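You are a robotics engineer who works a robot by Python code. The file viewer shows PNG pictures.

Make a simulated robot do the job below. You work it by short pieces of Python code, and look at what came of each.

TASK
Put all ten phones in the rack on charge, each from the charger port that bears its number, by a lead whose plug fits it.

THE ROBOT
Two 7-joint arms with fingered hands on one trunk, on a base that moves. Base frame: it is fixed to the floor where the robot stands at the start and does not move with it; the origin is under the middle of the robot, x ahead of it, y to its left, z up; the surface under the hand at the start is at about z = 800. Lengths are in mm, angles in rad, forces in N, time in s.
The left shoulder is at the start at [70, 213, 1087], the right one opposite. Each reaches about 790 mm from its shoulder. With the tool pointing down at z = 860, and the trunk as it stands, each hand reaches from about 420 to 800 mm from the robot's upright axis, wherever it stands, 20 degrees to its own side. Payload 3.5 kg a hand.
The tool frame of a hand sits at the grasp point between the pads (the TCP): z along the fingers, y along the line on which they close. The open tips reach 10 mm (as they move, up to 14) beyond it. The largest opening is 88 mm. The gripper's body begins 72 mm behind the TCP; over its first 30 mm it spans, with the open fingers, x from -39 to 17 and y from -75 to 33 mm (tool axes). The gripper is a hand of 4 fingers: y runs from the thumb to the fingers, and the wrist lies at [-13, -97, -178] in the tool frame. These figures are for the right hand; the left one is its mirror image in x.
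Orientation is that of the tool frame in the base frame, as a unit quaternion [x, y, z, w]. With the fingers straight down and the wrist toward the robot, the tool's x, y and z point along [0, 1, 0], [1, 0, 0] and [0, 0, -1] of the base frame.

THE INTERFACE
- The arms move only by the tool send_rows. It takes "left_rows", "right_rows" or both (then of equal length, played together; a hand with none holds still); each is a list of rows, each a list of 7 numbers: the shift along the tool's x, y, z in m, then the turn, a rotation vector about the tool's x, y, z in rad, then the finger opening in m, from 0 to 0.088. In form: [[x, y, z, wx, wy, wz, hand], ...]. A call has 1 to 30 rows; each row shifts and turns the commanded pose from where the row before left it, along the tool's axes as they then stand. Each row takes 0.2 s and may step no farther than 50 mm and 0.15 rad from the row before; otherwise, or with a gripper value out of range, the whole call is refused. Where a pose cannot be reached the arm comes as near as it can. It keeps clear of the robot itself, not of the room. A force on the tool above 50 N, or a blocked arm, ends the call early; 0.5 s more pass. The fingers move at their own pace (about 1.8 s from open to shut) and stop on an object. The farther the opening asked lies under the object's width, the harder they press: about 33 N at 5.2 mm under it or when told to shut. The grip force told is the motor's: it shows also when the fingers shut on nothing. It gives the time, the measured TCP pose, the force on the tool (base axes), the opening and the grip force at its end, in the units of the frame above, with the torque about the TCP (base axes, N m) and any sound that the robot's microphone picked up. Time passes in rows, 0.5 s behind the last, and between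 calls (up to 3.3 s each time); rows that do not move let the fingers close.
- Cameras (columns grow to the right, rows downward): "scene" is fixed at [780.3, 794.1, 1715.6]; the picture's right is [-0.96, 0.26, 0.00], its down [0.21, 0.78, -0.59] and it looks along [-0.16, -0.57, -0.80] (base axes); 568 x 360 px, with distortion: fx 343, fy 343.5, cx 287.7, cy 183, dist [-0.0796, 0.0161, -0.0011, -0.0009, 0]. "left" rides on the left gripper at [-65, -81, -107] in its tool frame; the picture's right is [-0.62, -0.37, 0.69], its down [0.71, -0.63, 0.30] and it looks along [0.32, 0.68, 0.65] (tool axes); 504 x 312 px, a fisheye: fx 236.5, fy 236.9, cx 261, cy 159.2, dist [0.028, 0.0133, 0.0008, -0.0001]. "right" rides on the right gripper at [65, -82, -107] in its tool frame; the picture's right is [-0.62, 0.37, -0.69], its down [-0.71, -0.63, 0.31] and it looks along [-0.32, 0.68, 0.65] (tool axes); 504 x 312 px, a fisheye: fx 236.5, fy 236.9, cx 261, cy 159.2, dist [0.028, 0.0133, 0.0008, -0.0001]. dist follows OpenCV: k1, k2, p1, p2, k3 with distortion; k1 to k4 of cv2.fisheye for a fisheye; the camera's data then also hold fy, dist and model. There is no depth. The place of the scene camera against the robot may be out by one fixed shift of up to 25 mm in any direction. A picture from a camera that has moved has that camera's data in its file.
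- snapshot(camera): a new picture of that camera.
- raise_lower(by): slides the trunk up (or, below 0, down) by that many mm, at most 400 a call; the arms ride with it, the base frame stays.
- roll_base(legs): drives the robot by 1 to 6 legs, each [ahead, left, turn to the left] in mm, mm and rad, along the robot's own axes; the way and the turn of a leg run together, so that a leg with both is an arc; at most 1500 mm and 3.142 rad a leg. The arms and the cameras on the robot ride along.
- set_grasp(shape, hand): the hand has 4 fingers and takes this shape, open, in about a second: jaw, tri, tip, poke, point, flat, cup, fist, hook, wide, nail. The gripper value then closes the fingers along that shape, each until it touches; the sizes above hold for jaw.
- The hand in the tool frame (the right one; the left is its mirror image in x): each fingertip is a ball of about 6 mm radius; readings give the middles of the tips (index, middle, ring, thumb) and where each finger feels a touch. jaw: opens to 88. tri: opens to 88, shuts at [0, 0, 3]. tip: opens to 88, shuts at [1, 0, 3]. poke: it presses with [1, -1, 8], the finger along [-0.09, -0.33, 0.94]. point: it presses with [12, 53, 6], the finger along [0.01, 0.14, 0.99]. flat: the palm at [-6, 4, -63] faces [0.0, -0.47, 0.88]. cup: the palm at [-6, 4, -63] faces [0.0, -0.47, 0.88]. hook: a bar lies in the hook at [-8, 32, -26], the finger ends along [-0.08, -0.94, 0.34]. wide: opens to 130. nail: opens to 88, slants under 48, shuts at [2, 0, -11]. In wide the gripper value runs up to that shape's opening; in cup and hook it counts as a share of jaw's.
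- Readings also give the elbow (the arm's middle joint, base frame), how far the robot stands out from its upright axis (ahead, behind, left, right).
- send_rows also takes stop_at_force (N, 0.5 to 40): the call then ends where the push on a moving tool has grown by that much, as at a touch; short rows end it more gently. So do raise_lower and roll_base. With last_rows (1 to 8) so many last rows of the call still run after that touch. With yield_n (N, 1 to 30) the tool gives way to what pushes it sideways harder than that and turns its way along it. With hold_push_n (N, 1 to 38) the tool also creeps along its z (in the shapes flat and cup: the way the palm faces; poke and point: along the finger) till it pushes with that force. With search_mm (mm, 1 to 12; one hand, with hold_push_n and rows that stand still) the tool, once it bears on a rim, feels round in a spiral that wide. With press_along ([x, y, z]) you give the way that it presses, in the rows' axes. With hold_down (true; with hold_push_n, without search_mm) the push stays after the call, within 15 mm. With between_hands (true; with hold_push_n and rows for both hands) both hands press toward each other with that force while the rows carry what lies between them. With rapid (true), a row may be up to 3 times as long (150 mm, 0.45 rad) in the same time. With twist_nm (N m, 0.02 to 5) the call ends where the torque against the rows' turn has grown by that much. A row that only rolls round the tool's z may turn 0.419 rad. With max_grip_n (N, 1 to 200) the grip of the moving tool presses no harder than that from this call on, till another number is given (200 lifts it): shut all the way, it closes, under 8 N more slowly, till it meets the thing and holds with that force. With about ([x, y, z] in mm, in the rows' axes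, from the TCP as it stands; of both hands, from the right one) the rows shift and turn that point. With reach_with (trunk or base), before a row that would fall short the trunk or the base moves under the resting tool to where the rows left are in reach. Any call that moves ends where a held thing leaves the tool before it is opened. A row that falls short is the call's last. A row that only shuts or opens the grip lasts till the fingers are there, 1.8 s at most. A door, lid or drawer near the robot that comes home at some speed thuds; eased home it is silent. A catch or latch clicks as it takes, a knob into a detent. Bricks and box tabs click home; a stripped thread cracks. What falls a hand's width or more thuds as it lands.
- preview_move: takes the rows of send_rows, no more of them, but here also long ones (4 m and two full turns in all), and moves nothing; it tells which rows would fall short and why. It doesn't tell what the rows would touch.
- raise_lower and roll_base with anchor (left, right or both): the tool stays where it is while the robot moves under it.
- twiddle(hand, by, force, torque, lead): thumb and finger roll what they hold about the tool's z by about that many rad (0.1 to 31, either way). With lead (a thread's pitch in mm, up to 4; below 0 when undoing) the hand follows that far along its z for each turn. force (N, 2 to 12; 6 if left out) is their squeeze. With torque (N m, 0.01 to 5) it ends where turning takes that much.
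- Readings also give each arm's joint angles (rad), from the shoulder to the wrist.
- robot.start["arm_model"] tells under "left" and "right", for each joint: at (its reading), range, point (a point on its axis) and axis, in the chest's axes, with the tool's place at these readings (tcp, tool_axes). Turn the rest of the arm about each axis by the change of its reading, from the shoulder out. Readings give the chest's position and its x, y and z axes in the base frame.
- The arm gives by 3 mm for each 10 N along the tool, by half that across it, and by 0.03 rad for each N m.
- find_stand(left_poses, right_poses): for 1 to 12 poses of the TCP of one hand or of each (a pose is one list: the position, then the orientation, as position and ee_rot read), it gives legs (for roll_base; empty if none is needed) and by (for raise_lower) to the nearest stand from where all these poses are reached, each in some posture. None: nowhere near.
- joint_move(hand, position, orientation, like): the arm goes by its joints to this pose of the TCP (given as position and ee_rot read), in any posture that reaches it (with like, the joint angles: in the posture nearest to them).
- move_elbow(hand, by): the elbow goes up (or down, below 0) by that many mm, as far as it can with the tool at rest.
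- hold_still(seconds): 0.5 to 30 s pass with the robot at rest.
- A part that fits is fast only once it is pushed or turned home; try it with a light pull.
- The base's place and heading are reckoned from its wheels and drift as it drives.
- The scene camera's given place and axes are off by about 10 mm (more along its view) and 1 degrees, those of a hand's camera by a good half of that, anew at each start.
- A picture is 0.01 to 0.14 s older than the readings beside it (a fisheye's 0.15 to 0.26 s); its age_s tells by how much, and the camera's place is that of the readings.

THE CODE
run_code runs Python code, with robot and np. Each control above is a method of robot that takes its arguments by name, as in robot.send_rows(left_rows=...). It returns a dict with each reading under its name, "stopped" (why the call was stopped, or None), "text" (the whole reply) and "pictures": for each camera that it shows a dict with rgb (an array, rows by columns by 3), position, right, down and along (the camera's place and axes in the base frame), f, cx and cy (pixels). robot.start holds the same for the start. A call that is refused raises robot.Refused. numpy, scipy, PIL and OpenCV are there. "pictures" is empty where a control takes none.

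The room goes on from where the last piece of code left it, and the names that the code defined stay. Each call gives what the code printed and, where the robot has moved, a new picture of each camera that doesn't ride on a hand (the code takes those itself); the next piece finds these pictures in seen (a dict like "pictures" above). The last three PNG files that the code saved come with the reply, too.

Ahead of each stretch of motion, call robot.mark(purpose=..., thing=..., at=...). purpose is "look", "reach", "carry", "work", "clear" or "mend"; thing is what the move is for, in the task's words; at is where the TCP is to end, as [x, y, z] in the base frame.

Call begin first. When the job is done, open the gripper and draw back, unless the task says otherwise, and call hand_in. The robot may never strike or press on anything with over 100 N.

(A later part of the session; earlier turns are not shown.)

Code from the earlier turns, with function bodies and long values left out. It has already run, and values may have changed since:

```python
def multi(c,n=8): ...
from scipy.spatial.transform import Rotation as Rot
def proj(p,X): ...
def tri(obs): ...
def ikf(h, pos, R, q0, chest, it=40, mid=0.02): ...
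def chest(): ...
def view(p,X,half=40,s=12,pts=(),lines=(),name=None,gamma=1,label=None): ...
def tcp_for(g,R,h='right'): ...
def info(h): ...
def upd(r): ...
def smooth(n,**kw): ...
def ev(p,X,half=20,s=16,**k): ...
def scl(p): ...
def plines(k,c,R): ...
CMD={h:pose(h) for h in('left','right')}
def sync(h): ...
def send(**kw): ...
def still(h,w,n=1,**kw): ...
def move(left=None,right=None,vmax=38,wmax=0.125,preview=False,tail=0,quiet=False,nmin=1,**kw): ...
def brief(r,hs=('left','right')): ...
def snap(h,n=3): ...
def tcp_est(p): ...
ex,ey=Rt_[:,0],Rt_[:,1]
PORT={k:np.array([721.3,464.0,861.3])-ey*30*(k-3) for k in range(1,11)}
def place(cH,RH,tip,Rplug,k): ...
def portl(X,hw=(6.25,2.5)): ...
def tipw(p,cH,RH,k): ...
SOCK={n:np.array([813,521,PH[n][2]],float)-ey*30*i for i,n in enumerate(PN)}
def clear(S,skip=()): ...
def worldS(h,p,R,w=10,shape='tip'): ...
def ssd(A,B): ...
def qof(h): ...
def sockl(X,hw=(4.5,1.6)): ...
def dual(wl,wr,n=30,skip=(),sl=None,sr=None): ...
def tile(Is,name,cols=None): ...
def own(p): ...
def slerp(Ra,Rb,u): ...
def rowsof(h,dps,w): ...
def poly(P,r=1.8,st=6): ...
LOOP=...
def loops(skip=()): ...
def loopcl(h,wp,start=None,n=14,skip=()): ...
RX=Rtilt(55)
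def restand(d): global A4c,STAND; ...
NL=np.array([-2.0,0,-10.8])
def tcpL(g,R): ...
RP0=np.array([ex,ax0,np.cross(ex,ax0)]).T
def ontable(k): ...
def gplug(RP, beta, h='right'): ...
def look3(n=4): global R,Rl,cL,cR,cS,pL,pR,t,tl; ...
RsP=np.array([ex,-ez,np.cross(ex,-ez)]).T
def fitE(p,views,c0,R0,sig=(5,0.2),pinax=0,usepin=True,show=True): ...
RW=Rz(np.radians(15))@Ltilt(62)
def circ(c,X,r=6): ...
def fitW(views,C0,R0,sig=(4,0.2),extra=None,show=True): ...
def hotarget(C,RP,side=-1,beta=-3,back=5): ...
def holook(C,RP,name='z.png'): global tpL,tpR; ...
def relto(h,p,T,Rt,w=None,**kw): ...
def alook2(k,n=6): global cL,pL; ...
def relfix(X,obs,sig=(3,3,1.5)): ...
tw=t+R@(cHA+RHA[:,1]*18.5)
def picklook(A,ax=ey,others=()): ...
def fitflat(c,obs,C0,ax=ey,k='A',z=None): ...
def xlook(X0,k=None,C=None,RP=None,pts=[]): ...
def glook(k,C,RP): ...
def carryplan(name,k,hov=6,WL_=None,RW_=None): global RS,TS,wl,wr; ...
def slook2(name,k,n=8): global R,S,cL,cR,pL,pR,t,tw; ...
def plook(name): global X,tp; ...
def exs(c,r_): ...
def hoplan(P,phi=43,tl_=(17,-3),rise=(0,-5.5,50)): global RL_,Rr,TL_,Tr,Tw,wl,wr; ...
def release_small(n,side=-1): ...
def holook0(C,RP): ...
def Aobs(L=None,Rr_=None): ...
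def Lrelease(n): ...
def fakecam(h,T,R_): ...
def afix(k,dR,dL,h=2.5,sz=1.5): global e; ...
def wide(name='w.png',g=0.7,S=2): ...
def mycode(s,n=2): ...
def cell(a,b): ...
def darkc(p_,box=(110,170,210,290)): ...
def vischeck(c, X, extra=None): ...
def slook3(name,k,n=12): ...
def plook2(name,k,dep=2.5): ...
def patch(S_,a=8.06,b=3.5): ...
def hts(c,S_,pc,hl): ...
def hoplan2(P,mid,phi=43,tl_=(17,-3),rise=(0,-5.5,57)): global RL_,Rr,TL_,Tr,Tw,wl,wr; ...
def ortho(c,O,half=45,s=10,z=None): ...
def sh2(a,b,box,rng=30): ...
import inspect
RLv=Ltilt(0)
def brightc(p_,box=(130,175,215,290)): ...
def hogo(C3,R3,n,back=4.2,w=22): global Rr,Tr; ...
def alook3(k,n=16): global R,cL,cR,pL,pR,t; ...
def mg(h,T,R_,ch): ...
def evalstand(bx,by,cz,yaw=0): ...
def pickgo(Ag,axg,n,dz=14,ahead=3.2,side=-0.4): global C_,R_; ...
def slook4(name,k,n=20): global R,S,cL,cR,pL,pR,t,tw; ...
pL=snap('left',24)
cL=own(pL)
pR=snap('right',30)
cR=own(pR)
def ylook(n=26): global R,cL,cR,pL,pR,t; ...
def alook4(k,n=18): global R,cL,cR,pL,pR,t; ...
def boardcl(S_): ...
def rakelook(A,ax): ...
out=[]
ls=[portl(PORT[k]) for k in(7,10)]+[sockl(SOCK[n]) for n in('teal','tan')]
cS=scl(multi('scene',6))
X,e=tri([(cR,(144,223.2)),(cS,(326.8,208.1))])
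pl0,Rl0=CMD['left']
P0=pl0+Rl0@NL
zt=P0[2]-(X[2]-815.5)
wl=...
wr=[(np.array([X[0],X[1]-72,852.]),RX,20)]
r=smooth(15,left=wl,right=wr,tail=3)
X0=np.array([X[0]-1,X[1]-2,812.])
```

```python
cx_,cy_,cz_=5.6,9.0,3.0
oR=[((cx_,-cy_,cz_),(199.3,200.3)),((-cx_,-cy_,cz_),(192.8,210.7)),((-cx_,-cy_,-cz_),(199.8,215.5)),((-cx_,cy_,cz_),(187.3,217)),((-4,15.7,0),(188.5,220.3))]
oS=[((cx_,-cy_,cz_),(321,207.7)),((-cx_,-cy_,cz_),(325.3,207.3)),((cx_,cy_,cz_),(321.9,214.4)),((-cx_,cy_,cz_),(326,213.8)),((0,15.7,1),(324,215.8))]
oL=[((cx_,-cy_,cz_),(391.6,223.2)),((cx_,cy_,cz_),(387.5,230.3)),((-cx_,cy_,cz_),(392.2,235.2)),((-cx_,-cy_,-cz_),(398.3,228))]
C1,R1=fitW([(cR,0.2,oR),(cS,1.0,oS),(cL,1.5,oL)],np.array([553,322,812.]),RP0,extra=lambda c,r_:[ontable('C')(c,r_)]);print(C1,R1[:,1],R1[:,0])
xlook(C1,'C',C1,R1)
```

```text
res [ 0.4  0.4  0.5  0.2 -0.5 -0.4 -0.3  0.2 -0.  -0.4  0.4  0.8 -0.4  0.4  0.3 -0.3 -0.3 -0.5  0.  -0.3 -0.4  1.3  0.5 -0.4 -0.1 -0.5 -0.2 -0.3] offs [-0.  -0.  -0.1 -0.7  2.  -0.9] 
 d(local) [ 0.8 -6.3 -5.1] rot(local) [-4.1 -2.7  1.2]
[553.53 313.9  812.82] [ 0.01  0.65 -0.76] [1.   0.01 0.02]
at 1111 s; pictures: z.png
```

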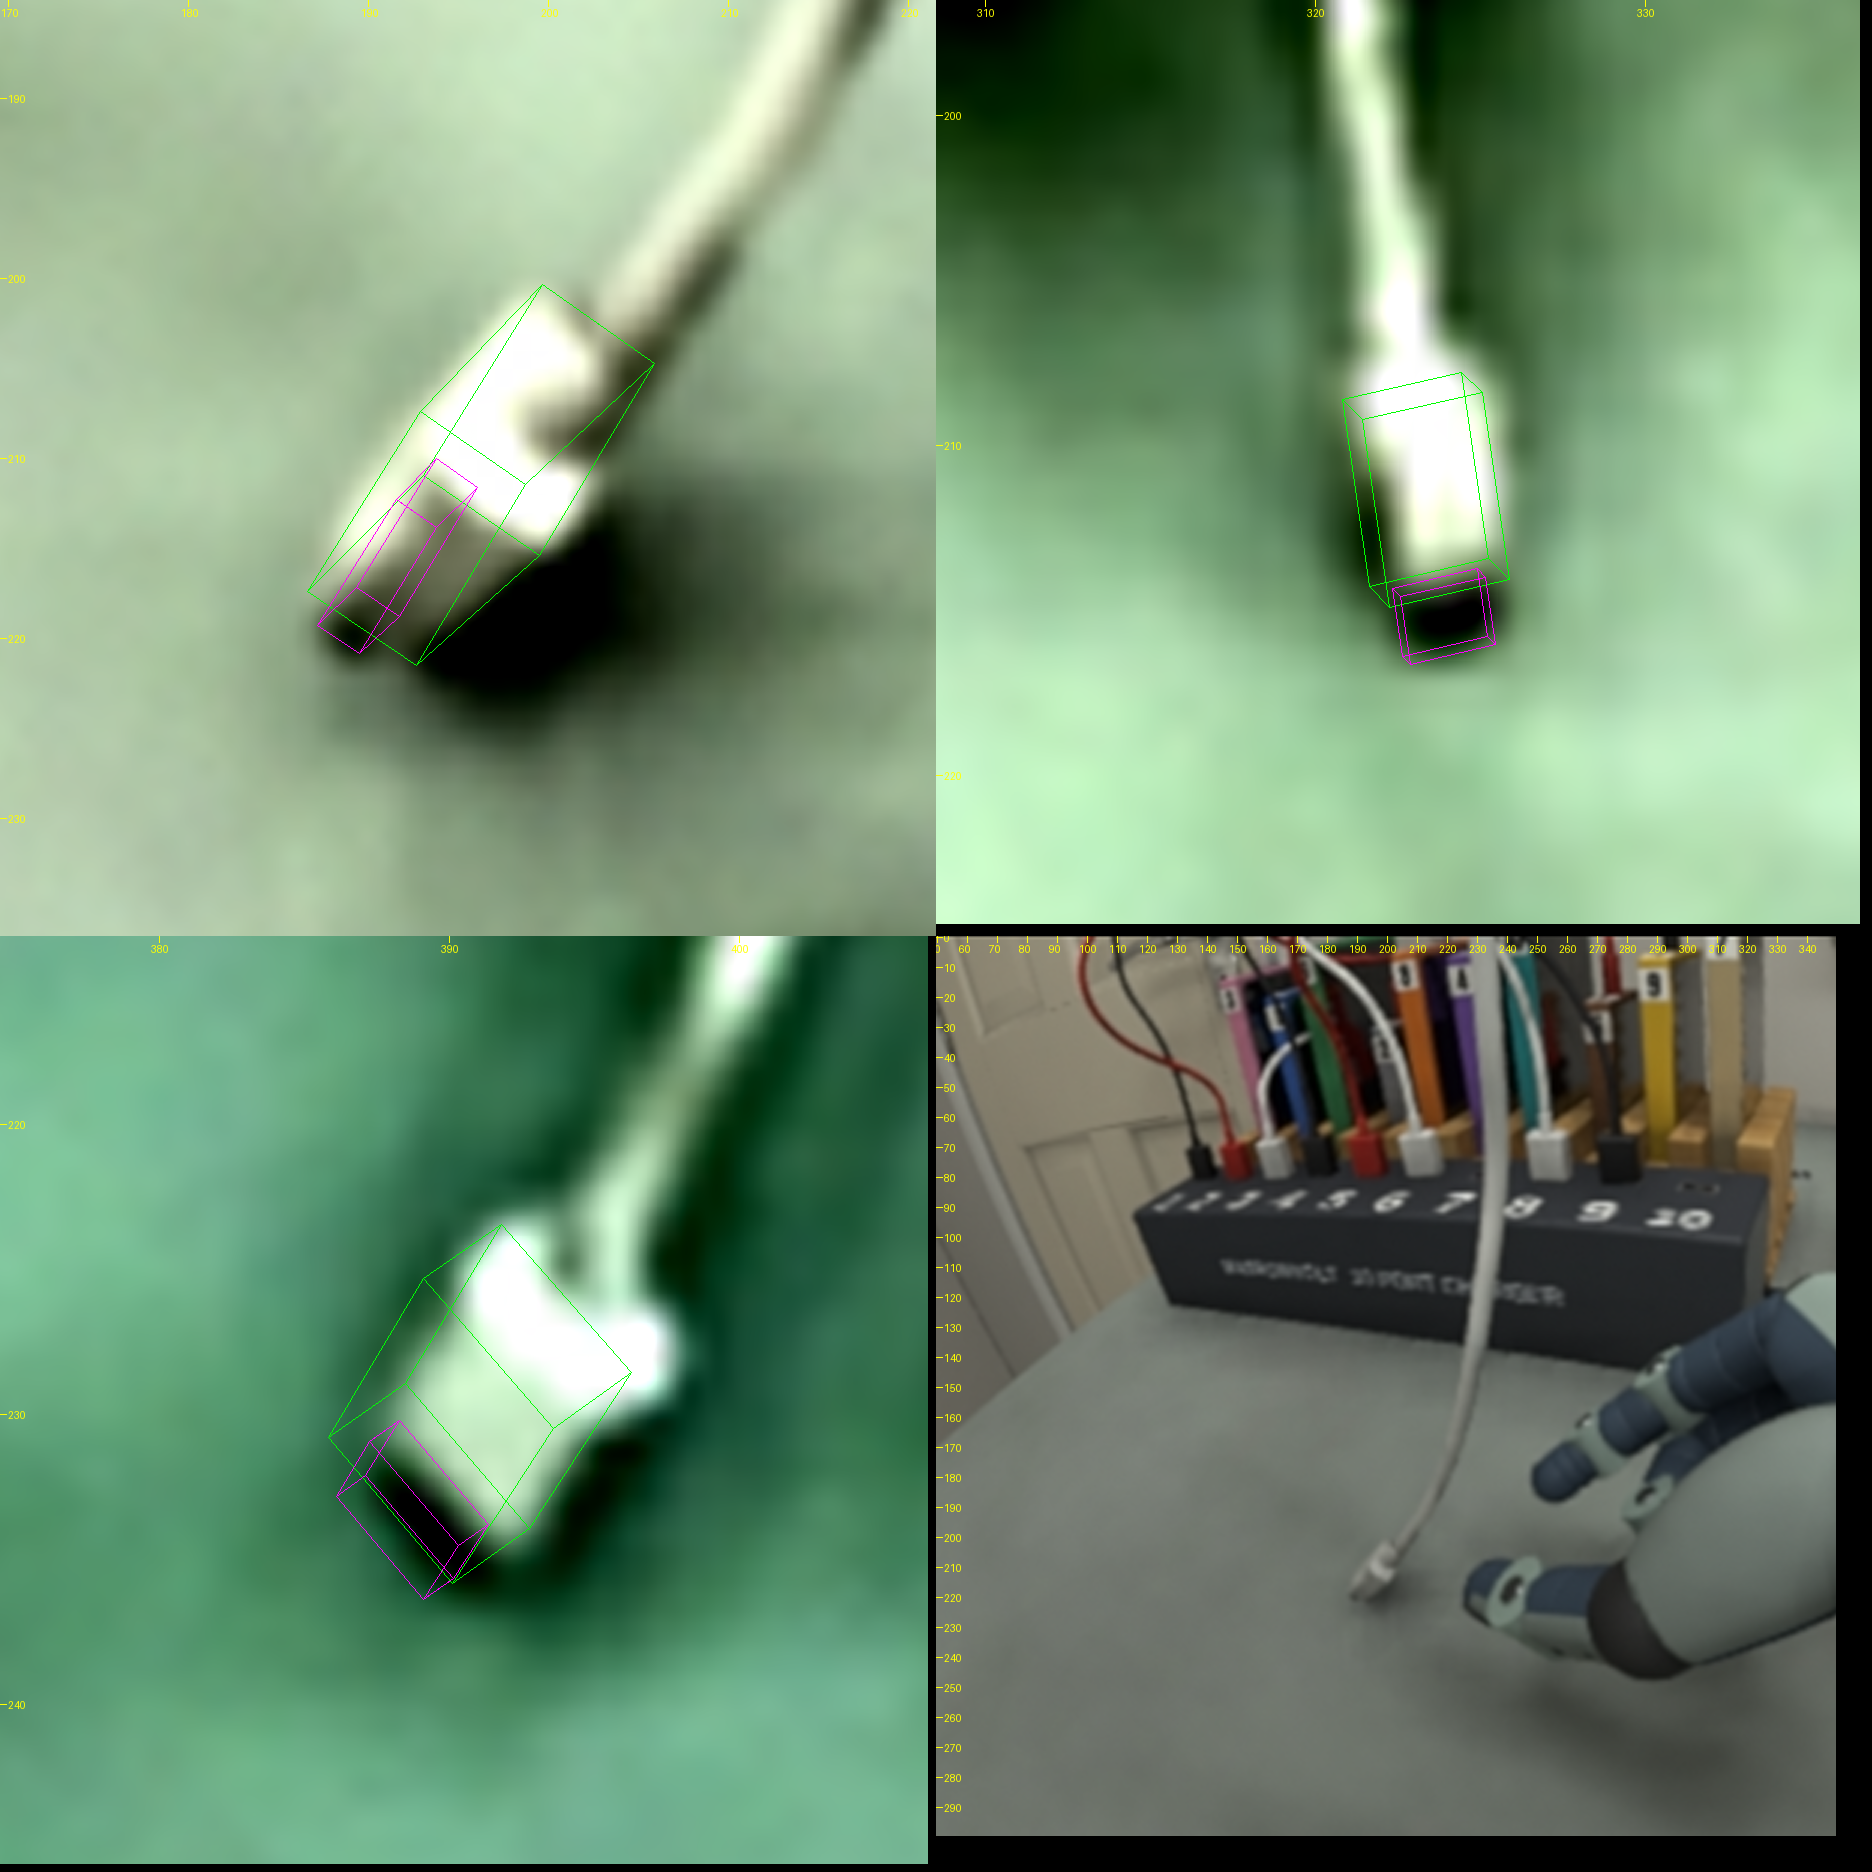

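```python
CM,RM=fitW([(cR,0.2,oR),(cS,1.0,oS),(cL,1.5,oL)],C1,R1,extra=lambda c,r_:[ontable('C')(c,r_)]);print(CM,RM[:,1],RM[:,0])
Rr=gplug(RM,-5.5);g=CM-RM[:,1]*4.8-0.6*Rr[:,0]
T=tcp_for(g,Rr);t,R=tcp_est(pR);d=(CMD['right'][0]-t)*0.7;print(d)
r=move(right=[(T+d-Rr[:,2]*18-Rr[:,0]*5,slerp(CMD['right'][1],Rr,.6),19),(T+d,Rr,19)],nmin=8,tail=3)
look3(8);glook('C',CM,RM)
```

```text
res [ 0.4  0.4  0.5  0.3 -0.4 -0.4 -0.3  0.3  0.  -0.4  0.4  0.8 -0.4  0.4  0.3 -0.3 -0.3 -0.5  0.  -0.3 -0.4  1.3  0.5 -0.4 -0.1 -0.5 -0.2 -0.3] offs [-0.  -0.  -0.1 -0.6  1.9 -0.9] 
 d(local) [-0.1 -0.2 -0. ] rot(local) [-0.1  0.  -0. ]
[553.42 313.73 813.  ] [ 0.01  0.65 -0.76] [1.   0.01 0.02]
[-0.55  0.04 -0.4 ]
t 1113.1 stopped=None
 right p=[553.1, 307.2, 816.8] F=[-0.09, -0.01, 0.18] w=18.2 g=0.1 q=[ 1.62  0.74  0.44  2.03 -0.58  0.42 -0.73]
  err right [ 0.3 -0.9 -0.4] [-0.  -0.1  0.1]
pinch in plug [-0.3 -3.2 -1.3]
at 1113 s; pictures: scene, z.png
```

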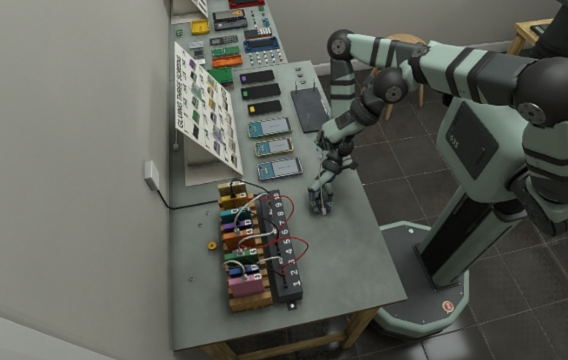

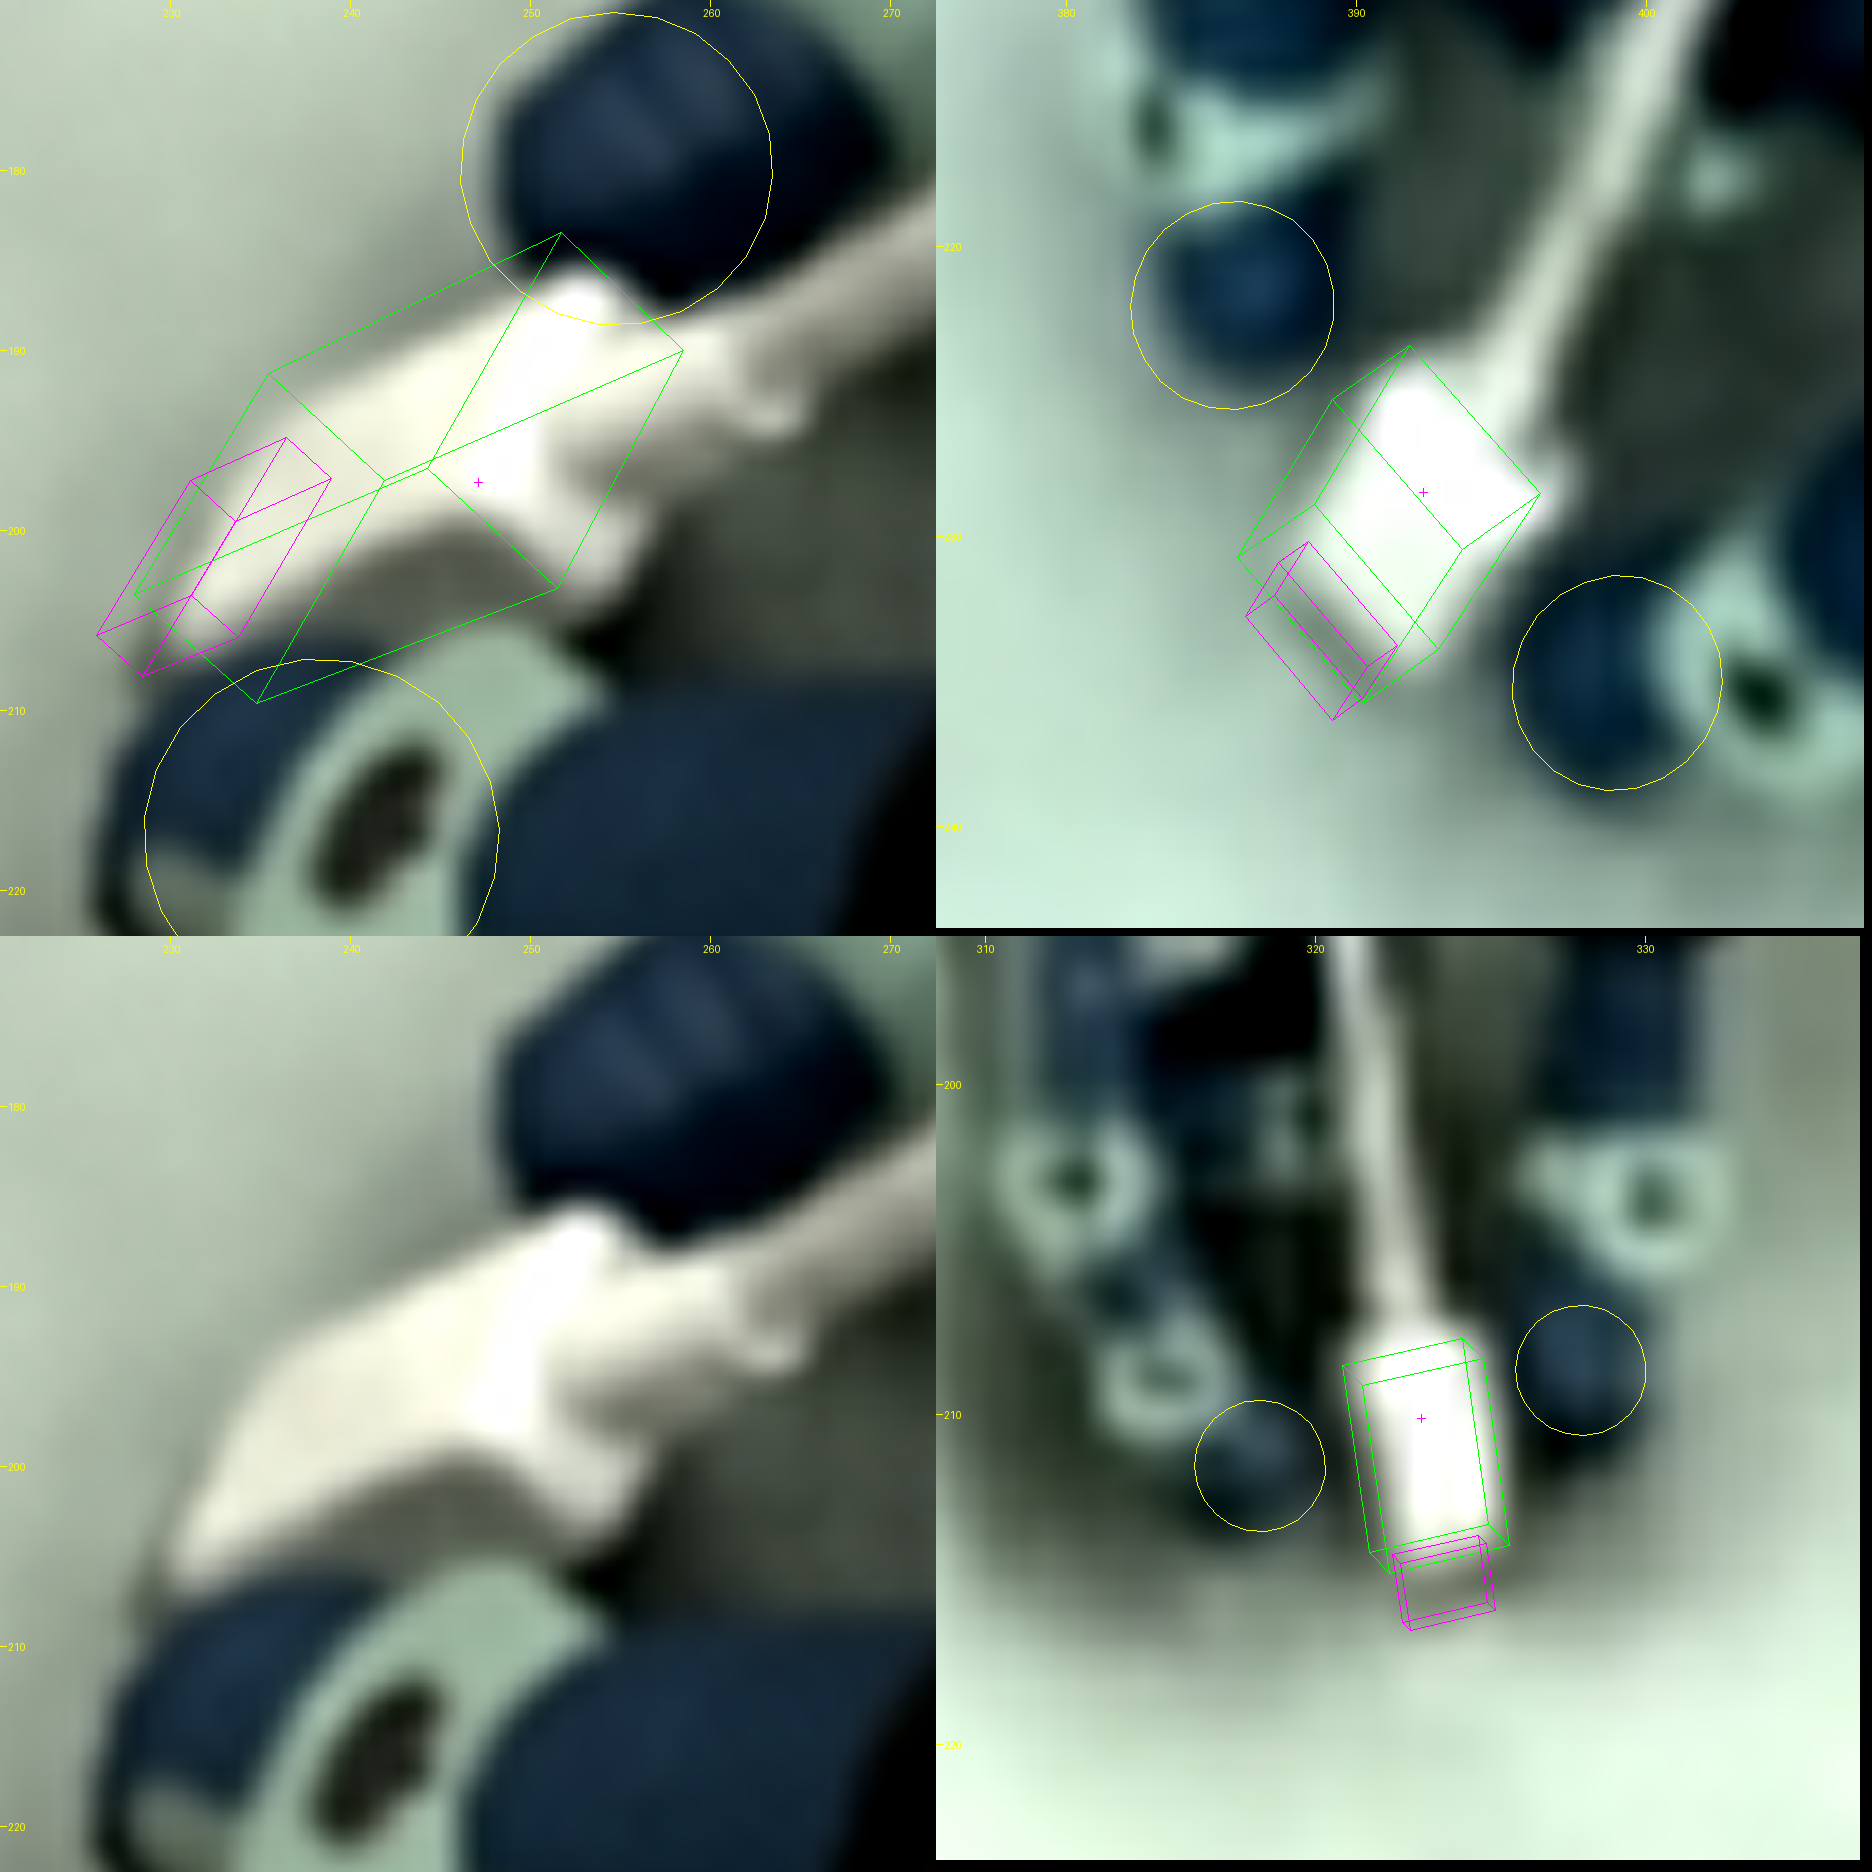

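```python
dv=RM@np.array([-0.2,-0.8,0.1])
r=send(right_rows=rowsof('right',[dv,dv*0],19)+rowsof('right',[dv*0]*2,0),max_grip_n=7);r=still('right',0,2,max_grip_n=9);brief(r,['right']);info('right')
look3(10);glook('C',CM,RM)
tile([ev(cR,(241,197),20,23),view(cR,(241,197),20,23,gamma=0.8)],'s.png',2)
```

```text
t 1115.6 stopped=None
 right p=[555.0, 307.9, 816.9] F=[-0.11, -0.34, -0.26] w=5.1 g=8.8 q=[ 1.62  0.74  0.45  2.03 -0.57  0.42 -0.73]
   touch [[1.0, 6.0, 3.9], None, None, [0.4, -5.9, 3.1]]
  tips [[0.3, 9.7, 3.9], [0.4, -9.9, 3.5]] mid [554.9 310.8 814.6] touch [[1.0, 6.0, 3.9], None, None, [0.4, -5.9, 3.1]]
pinch in plug [ 1.2 -3.2 -0.8]
at 1116 s; pictures: scene, z.png, s.png
```

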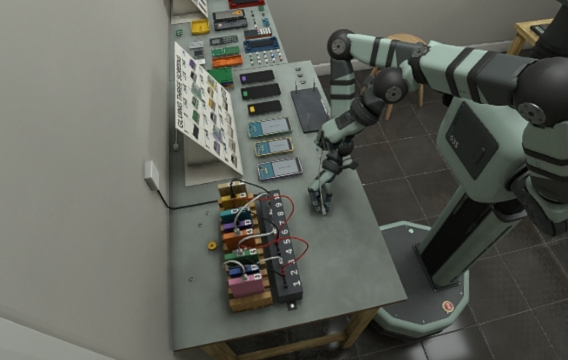

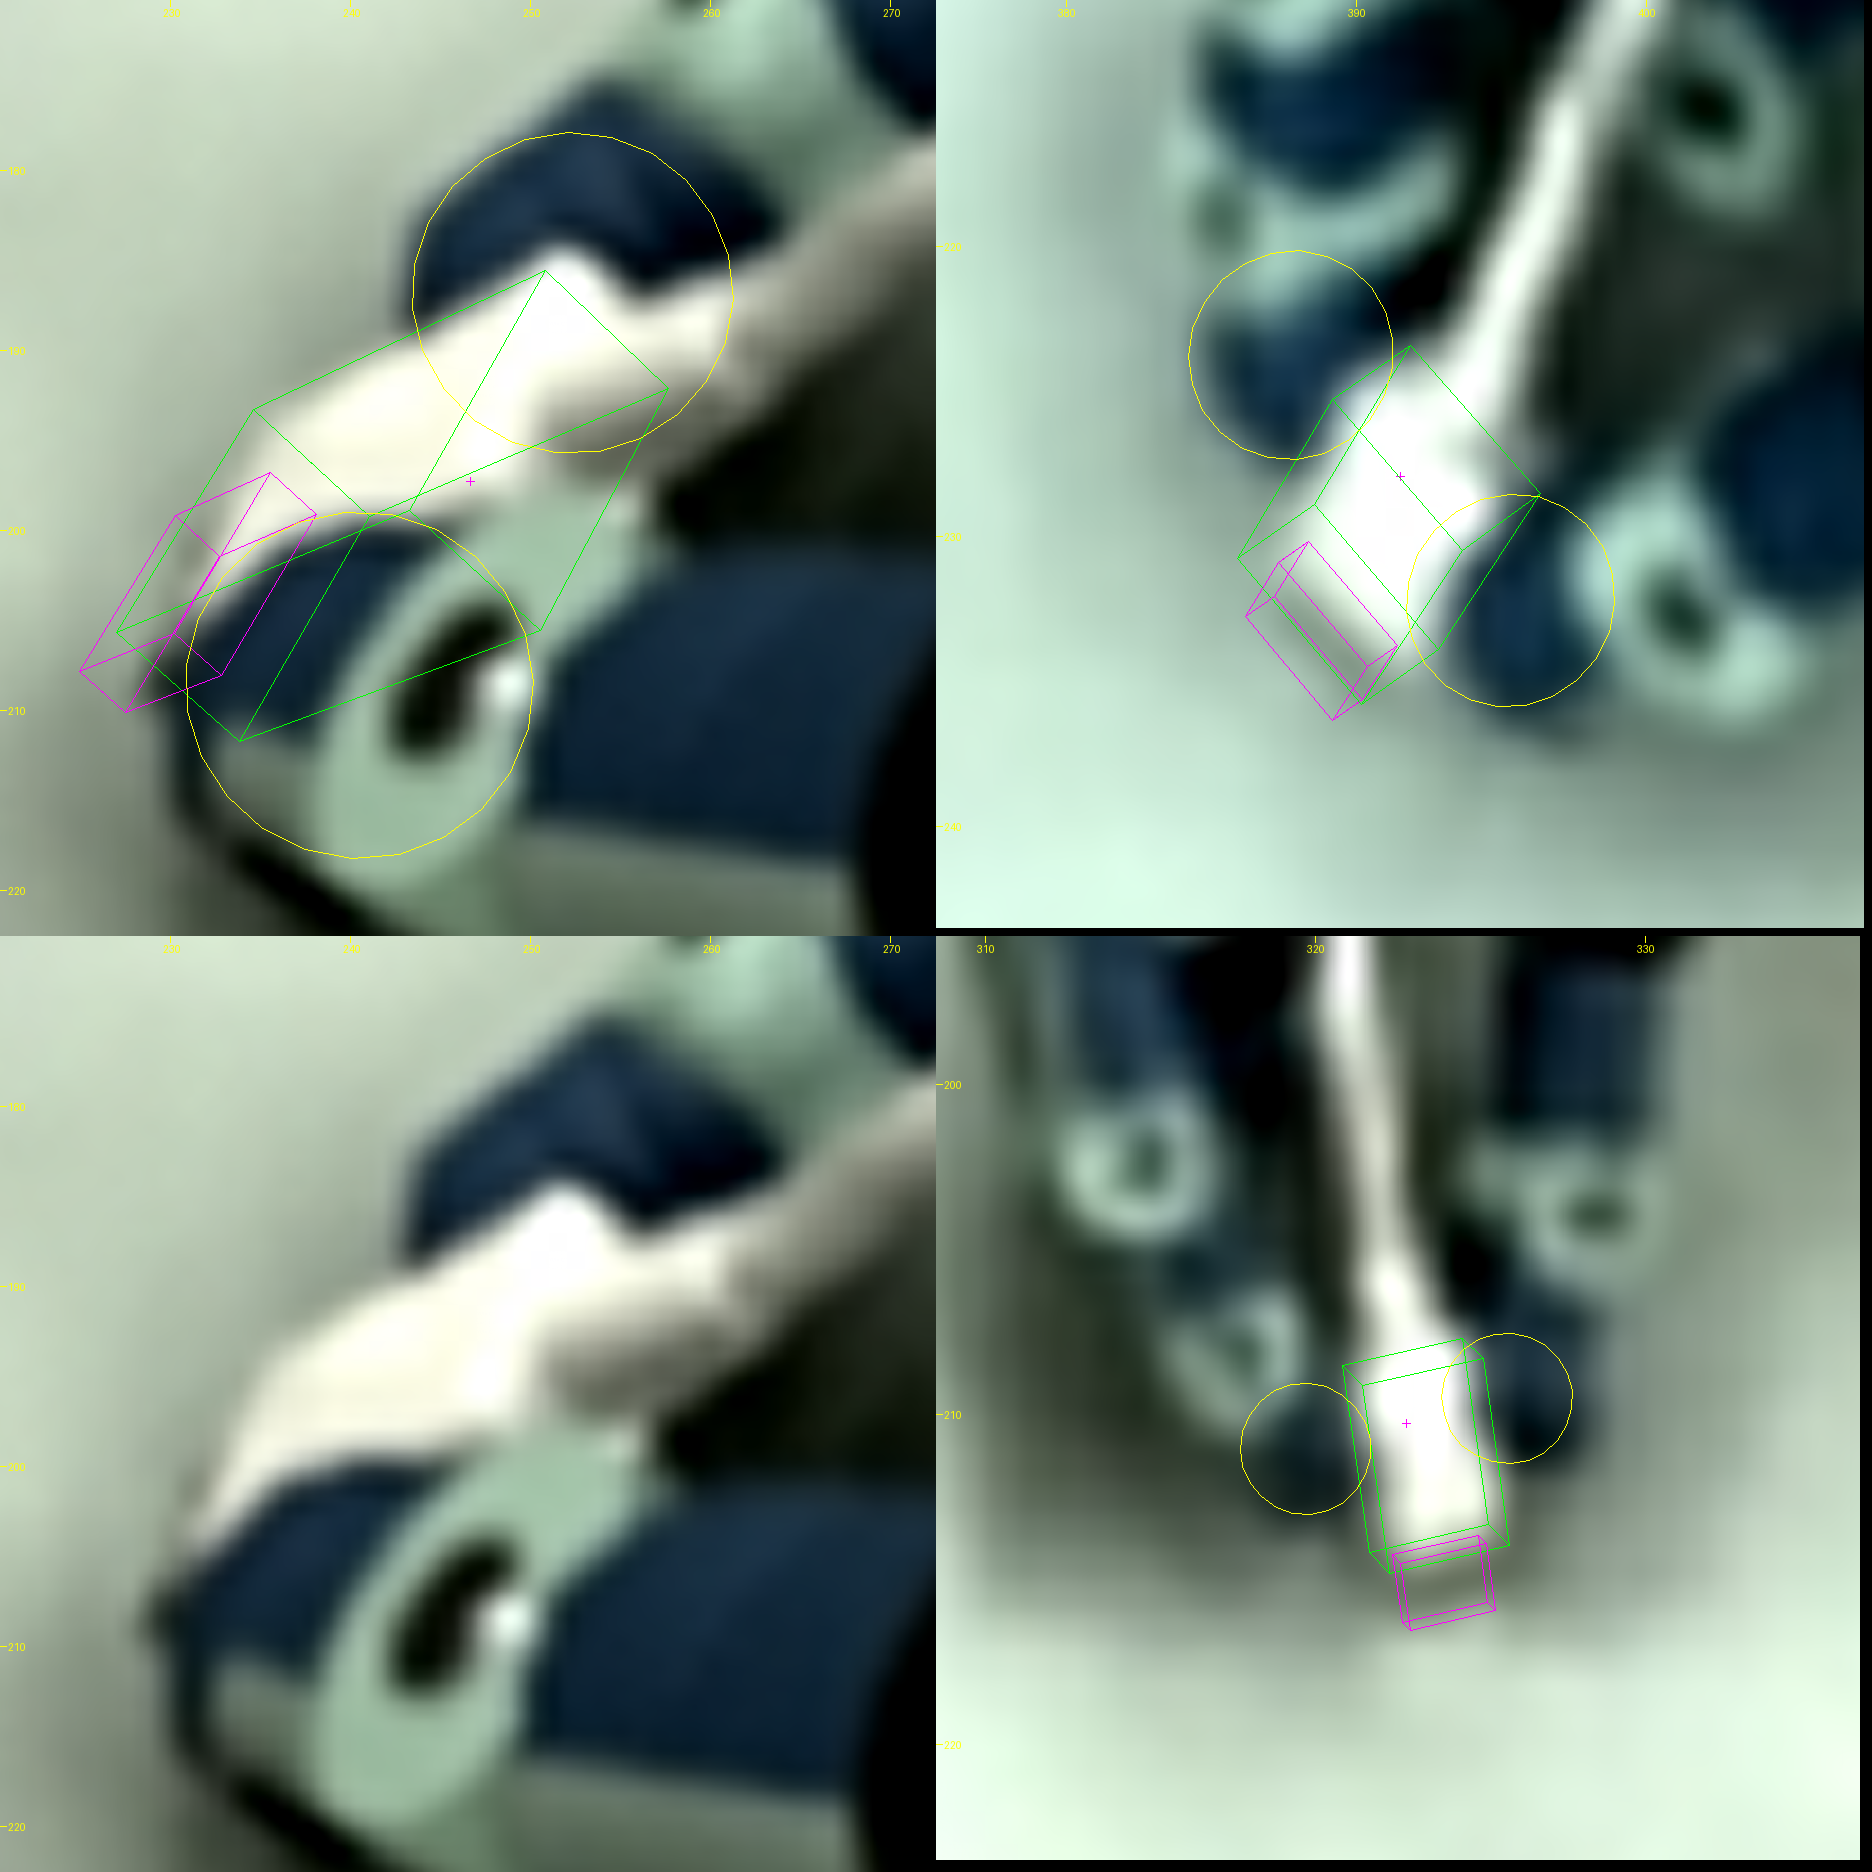

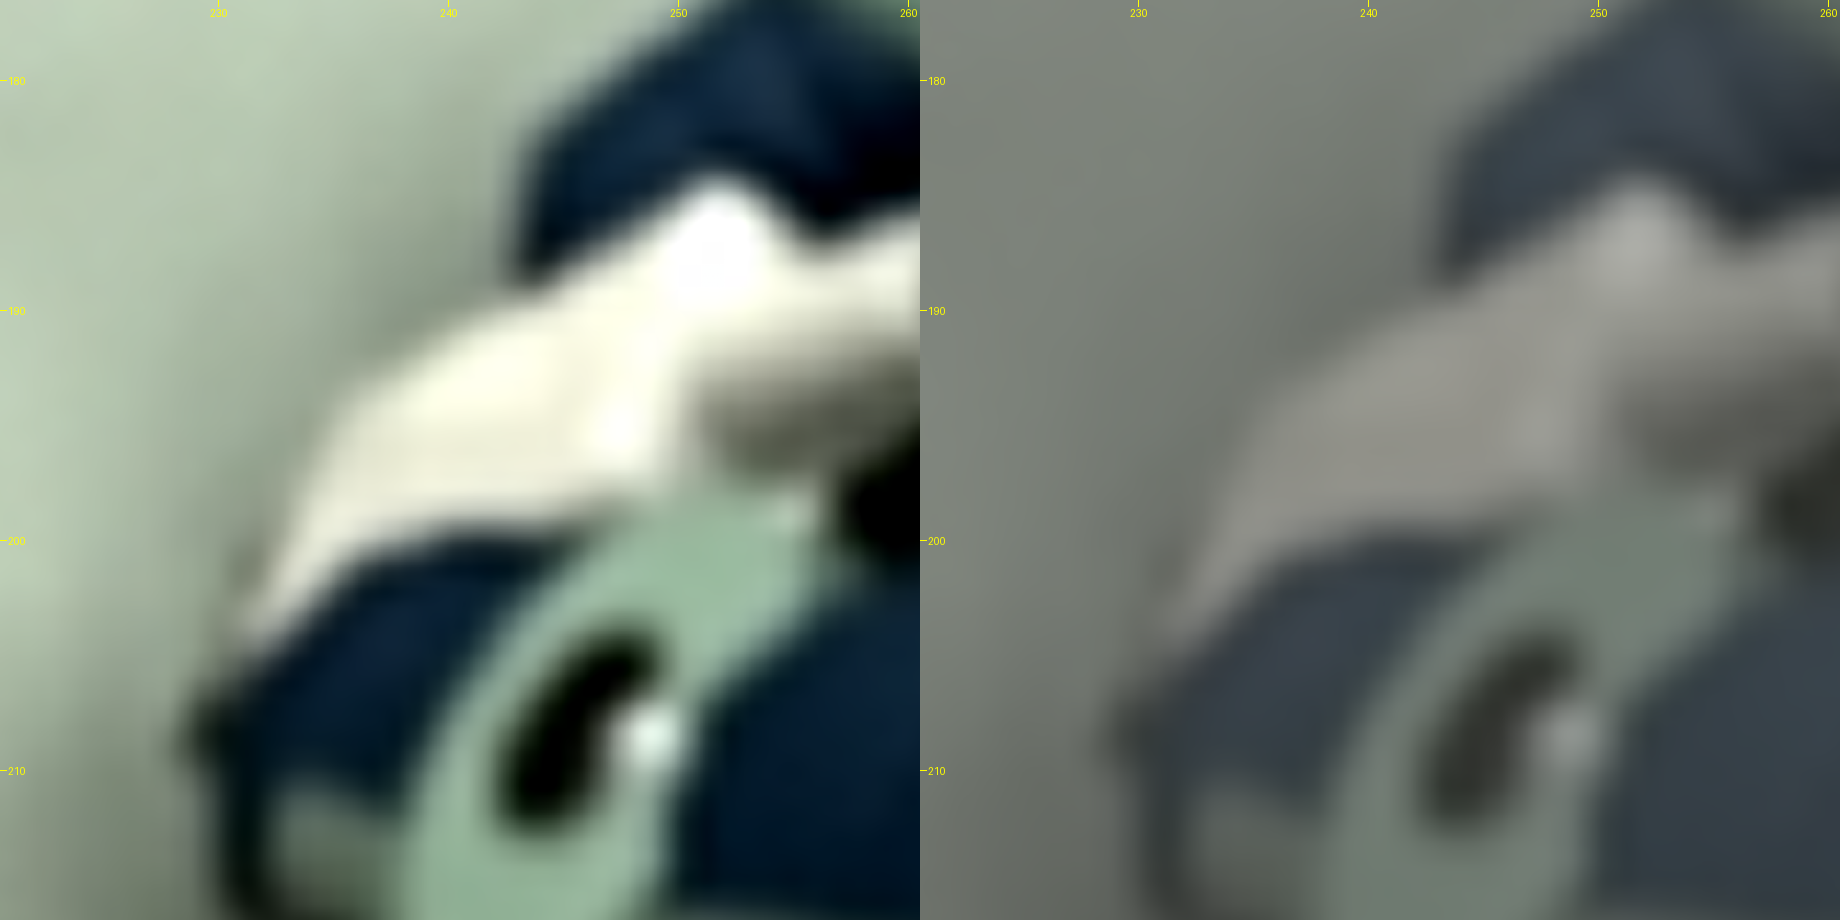

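```python
oR3=[((cx_,-cy_,cz_),(251.8,184.0)),((cx_,cy_,cz_),(235.3,193.7)),((-4,15.7,1.1),(228,208)),((cx_,cy_,cz_),(-cx_,cy_,cz_),(231.3,202.5)),((cx_,cy_,cz_),(cx_,-cy_,cz_),(245,188.3))]
oL3=[((cx_,cy_,cz_),(387.5,230.3)),((-cx_,cy_,cz_),(391.5,235)),((-cx_,-cy_,-cz_),(396.5,227.3))]
t,R=tcp_est(pR)
cM,RMh=fitE(pR,[(cR,0.2,oR3),(cL,1.2,oL3)],R.T@(CM+0.8*ex-t),R.T@RM,sig=(3,0.08))
S=SOCK['tan'];TS,RS=place(cM,RMh,S+[0,0,6],RsP,'C');SR=worldS('right',TS,RS,6);print(TS,RS[:,2],{k:round(ssd(SR,poly(v))) for k,v in LOOP.items()},clear(SR,('table',)))
print('R cam',vischeck(fakecam('right',TS,RS),S+[0,0,3]),fakecam('right',TS,RS)['position']-S)
for d_ in [(-118,155,100),(-118,155,120),(-130,140,110),(-140,130,90),(-150,120,80),(-160,130,75),(-170,130,70),(-175,110,50),(-190,100,30),(-190,60,20),(-190,20,20),(-100,170,130),(-80,180,140)]:
    W=S+np.array(d_,float);SL=worldS('left',W,RW,12,'nail');q,e_,m_=ikf('left',W,RW,qof('left'),chest());c=fakecam('left',W,RW)
    print(d_,vischeck(c,S+[0,0,3],SR),(c['position']-S).round(),'loops',round(ssd(SL,loops())),'R',round(ssd(SL,SR)),'ik',round(e_,1),round(m_,2),round(np.linalg.norm(W-S)))
```

```text
res [-0.1  0.1  0.6 -0.2 -0.5  0.3  0.   0.2 -0.3  0.   0.  -0.1  0.2  0.1] offs [-0.  -0.   0.9  0.1] 
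 c [ 0.5 -0.2  6.2] axis [-0.14 -0.06  0.99] wide [0.03 1.   0.06] pinch in plug [-0.  -2.5 -0.5]
[803.49 248.42 989.31] [ 0.06  0.13 -0.99] {5: 57, 2: 168, 3: 211, 1: 206, 6: 135, 4: 108, 8: 71, 9: 27} (np.float64(18.5), 'tan')
R cam ([26.9], 170, array([228., 206.])) [-88.75  52.38 138.17]
(-118, 155, 100) ([12.2, 9.4], 363, array([338., 187.])) [-216.  205.  211.] loops 27 R 84 ik 0.0 0.53 219
(-118, 155, 120) ([14.5, 8.7], 375, array([333., 196.])) [-216.  205.  231.] loops 33 R 77 ik 0.0 0.52 229
(-130, 140, 110) ([19.4, 8.6], 368, array([325., 186.])) [-228.  190.  221.] loops 40 R 69 ik 0.0 0.49 220
(-140, 130, 90) ([22.0, 9.1], 358, array([322., 171.])) [-238.  180.  201.] loops 46 R 73 ik 0.0 0.46 211
(-150, 120, 80) ([25.0, 9.3], 354, array([316., 161.])) [-248.  170.  191.] loops 38 R 77 ik 0.0 0.44 208
(-160, 130, 75) ([23.7, 9.9], 364, array([321., 155.])) [-258.  180.  186.] loops 40 R 91 ik 0.0 0.39 219
(-170, 130, 70) ([24.5, 10.2], 368, array([320., 149.])) [-268.  180.  181.] loops 39 R 98 ik 0.0 0.36 225
(-175, 110, 50) ([25.8, 10.6], 354, array([312., 134.])) [-273.  160.  161.] loops 23 R 100 ik 0.0 0.38 213
(-190, 100, 30) ([26.5, 11.3], 353, array([307., 117.])) [-288.  150.  141.] loops 27 R 115 ik 0.0 0.37 217
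(-190, 60, 20) ([29.7, 11.0], 334, array([284., 107.])) [-288.  110.  131.] loops 28 R 107 ik 0.0 0.45 200
(-190, 20, 20) ([34.1, 10.5], 323, array([256., 102.])) [-288.   70.  131.] loops 37 R 98 ik 0.0 0.47 192
(-100, 170, 130) ([8.5, 8.8], 380, array([342., 209.])) [-198.  220.  241.] loops 23 R 87 ik 0.0 0.59 236
(-80, 180, 140) ([3.8, 8.9], 382, array([349., 223.])) [-178.  230.  251.] loops 24 R 94 ik 0.0 0.68 242
at 1116 s; pictures: none, as the robot has not moved
```

```python
WL_=S+np.array([-122,150,102.]);p0,R0=CMD['right'];pl0,Rl0=CMD['left']
wl=[(np.array([565,380,1110.]),slerp(Rl0,RW,.3),0),(np.array([615,415,1098.]),slerp(Rl0,RW,.75),0),(WL_,RW,0)]
wr=[(p0+[2,-3,40],R0,0),(np.array([590,262,970.]),slerp(R0,RS,.35),0),(np.array([682,225,1040.]),slerp(R0,RS,.8),0),(np.array([770,237,1048.]),RS,0),(TS+[-3,-1,24],RS,0),(TS,RS,0)]
T=dual(wl,wr,skip=('table','tan'));lc=loopcl('right',wr,n=20);ll=loopcl('left',wl);print('loops R',lc,'L',ll);print(TS,WL_)
assert min(lc)>15 and min(ll)>15 and T['left'][:,7].max()<1 and T['right'][:,7].max()<1
robot.mark(purpose='carry',thing='small plug of the white lead to phone 7',at=TS.round().tolist())
r=smooth(22,left=wl,right=wr,tail=4);info('right');print(r.get('heard'))
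def slook5(name,k,n=16):
    global pL,cL,pR,cR,t,R,S,tw
    pL=snap('left',n);cL=own(pL);pR=snap('right',n);cR=own(pR);t,R=tcp_est(pR);S=SOCK[name]
    tw,Rw=tipw(pR,cM,RMh,k);print('tip-sock',(tw-S).round(1),'rot',np.degrees(Rot.from_matrix(Rw@RsP.T).as_rotvec()).round(1),'sock px',proj(cR,S).round(1),proj(cL,S).round(1))
    ls=plines(k,t+R@cM,R@RMh)+[sockl(S)];X=S+[0,0,5]
    tile([ev(cR,(237,201),21,22),view(cR,(237,201),21,22,gamma=0.8,lines=ls),ev(cL,X,11,42),view(cL,X,11,42,gamma=0.8,lines=ls)],'z.png',2)
slook5('tan','C');wide()
for c in (cR,cL): print(np.stack([proj(c,S+e_)-proj(c,S) for e_ in np.eye(3)],1))
```

```text
mutual 79 at 30; dist [288. 248. 219. 200. 185. 188. 200. 215. 221. 215. 208.]
  left clear 117.2 ('green', 1.0) ikerr 0.0 margin 0.28 [2.03 0.67 0.95 2.   0.12 0.48 0.15]
  right clear 23.9 ('Pyellow', 1.0) ikerr 0.0 margin 0.26 [ 2.14  0.15  0.45  1.26  0.37 -0.16 -0.14]
loops R [128, 125, 123, 116, 112, 110, 109, 109, 106, 102, 99, 101, 106, 97, 81, 66, 55, 41, 30, 26] L [150, 146, 143, 142, 142, 136, 130, 126, 122, 113, 99, 77, 53, 30]
[803.49 248.42 989.31] [ 681.77  399.76 1063.3 ]
t 1121.5 stopped=None
 left p=[681.6, 399.5, 1065.7] F=[-0.03, -0.01, 0.02] w=11.2 g=7.6 q=[2.04 0.66 0.95 2.01 0.13 0.48 0.16]
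   touch [[-0.7, 7.6, -8.2], None, None, [-1.7, -8.9, -9.5]]
 right p=[803.3, 248.1, 991.8] F=[-0.02, -0.1, 0.03] w=5.1 g=9.2 q=[ 2.15  0.16  0.44  1.29  0.35 -0.14 -0.14]
   touch [[1.7, 5.4, 3.5], None, None, [-0.8, -5.9, 3.0]]
  err left [-0.2 -0.3  2.4] [ 0.1 -0.2 -0.3]
  err right [-0.2 -0.3  2.5] [ 0.  -0.2 -0.1]
  tips [[0.3, 9.7, 3.9], [-0.6, -9.3, 2.3]] mid [803.7 248.4 988.7] touch [[1.7, 5.4, 3.5], None, None, [-0.8, -5.9, 3.0]]
None
tip-sock [0.3 0.2 7.7] rot [ 0.  -0.3 -0.1] sock px [225.  208.7] [332.4 188.3]
[[ 0.5  -1.06  0.72]
 [-1.06 -0.78 -0.39]]
[[-0.24 -0.55  0.27]
 [-0.47 -0.01 -0.46]]
at 1122 s; pictures: scene, z.png, w.png
```

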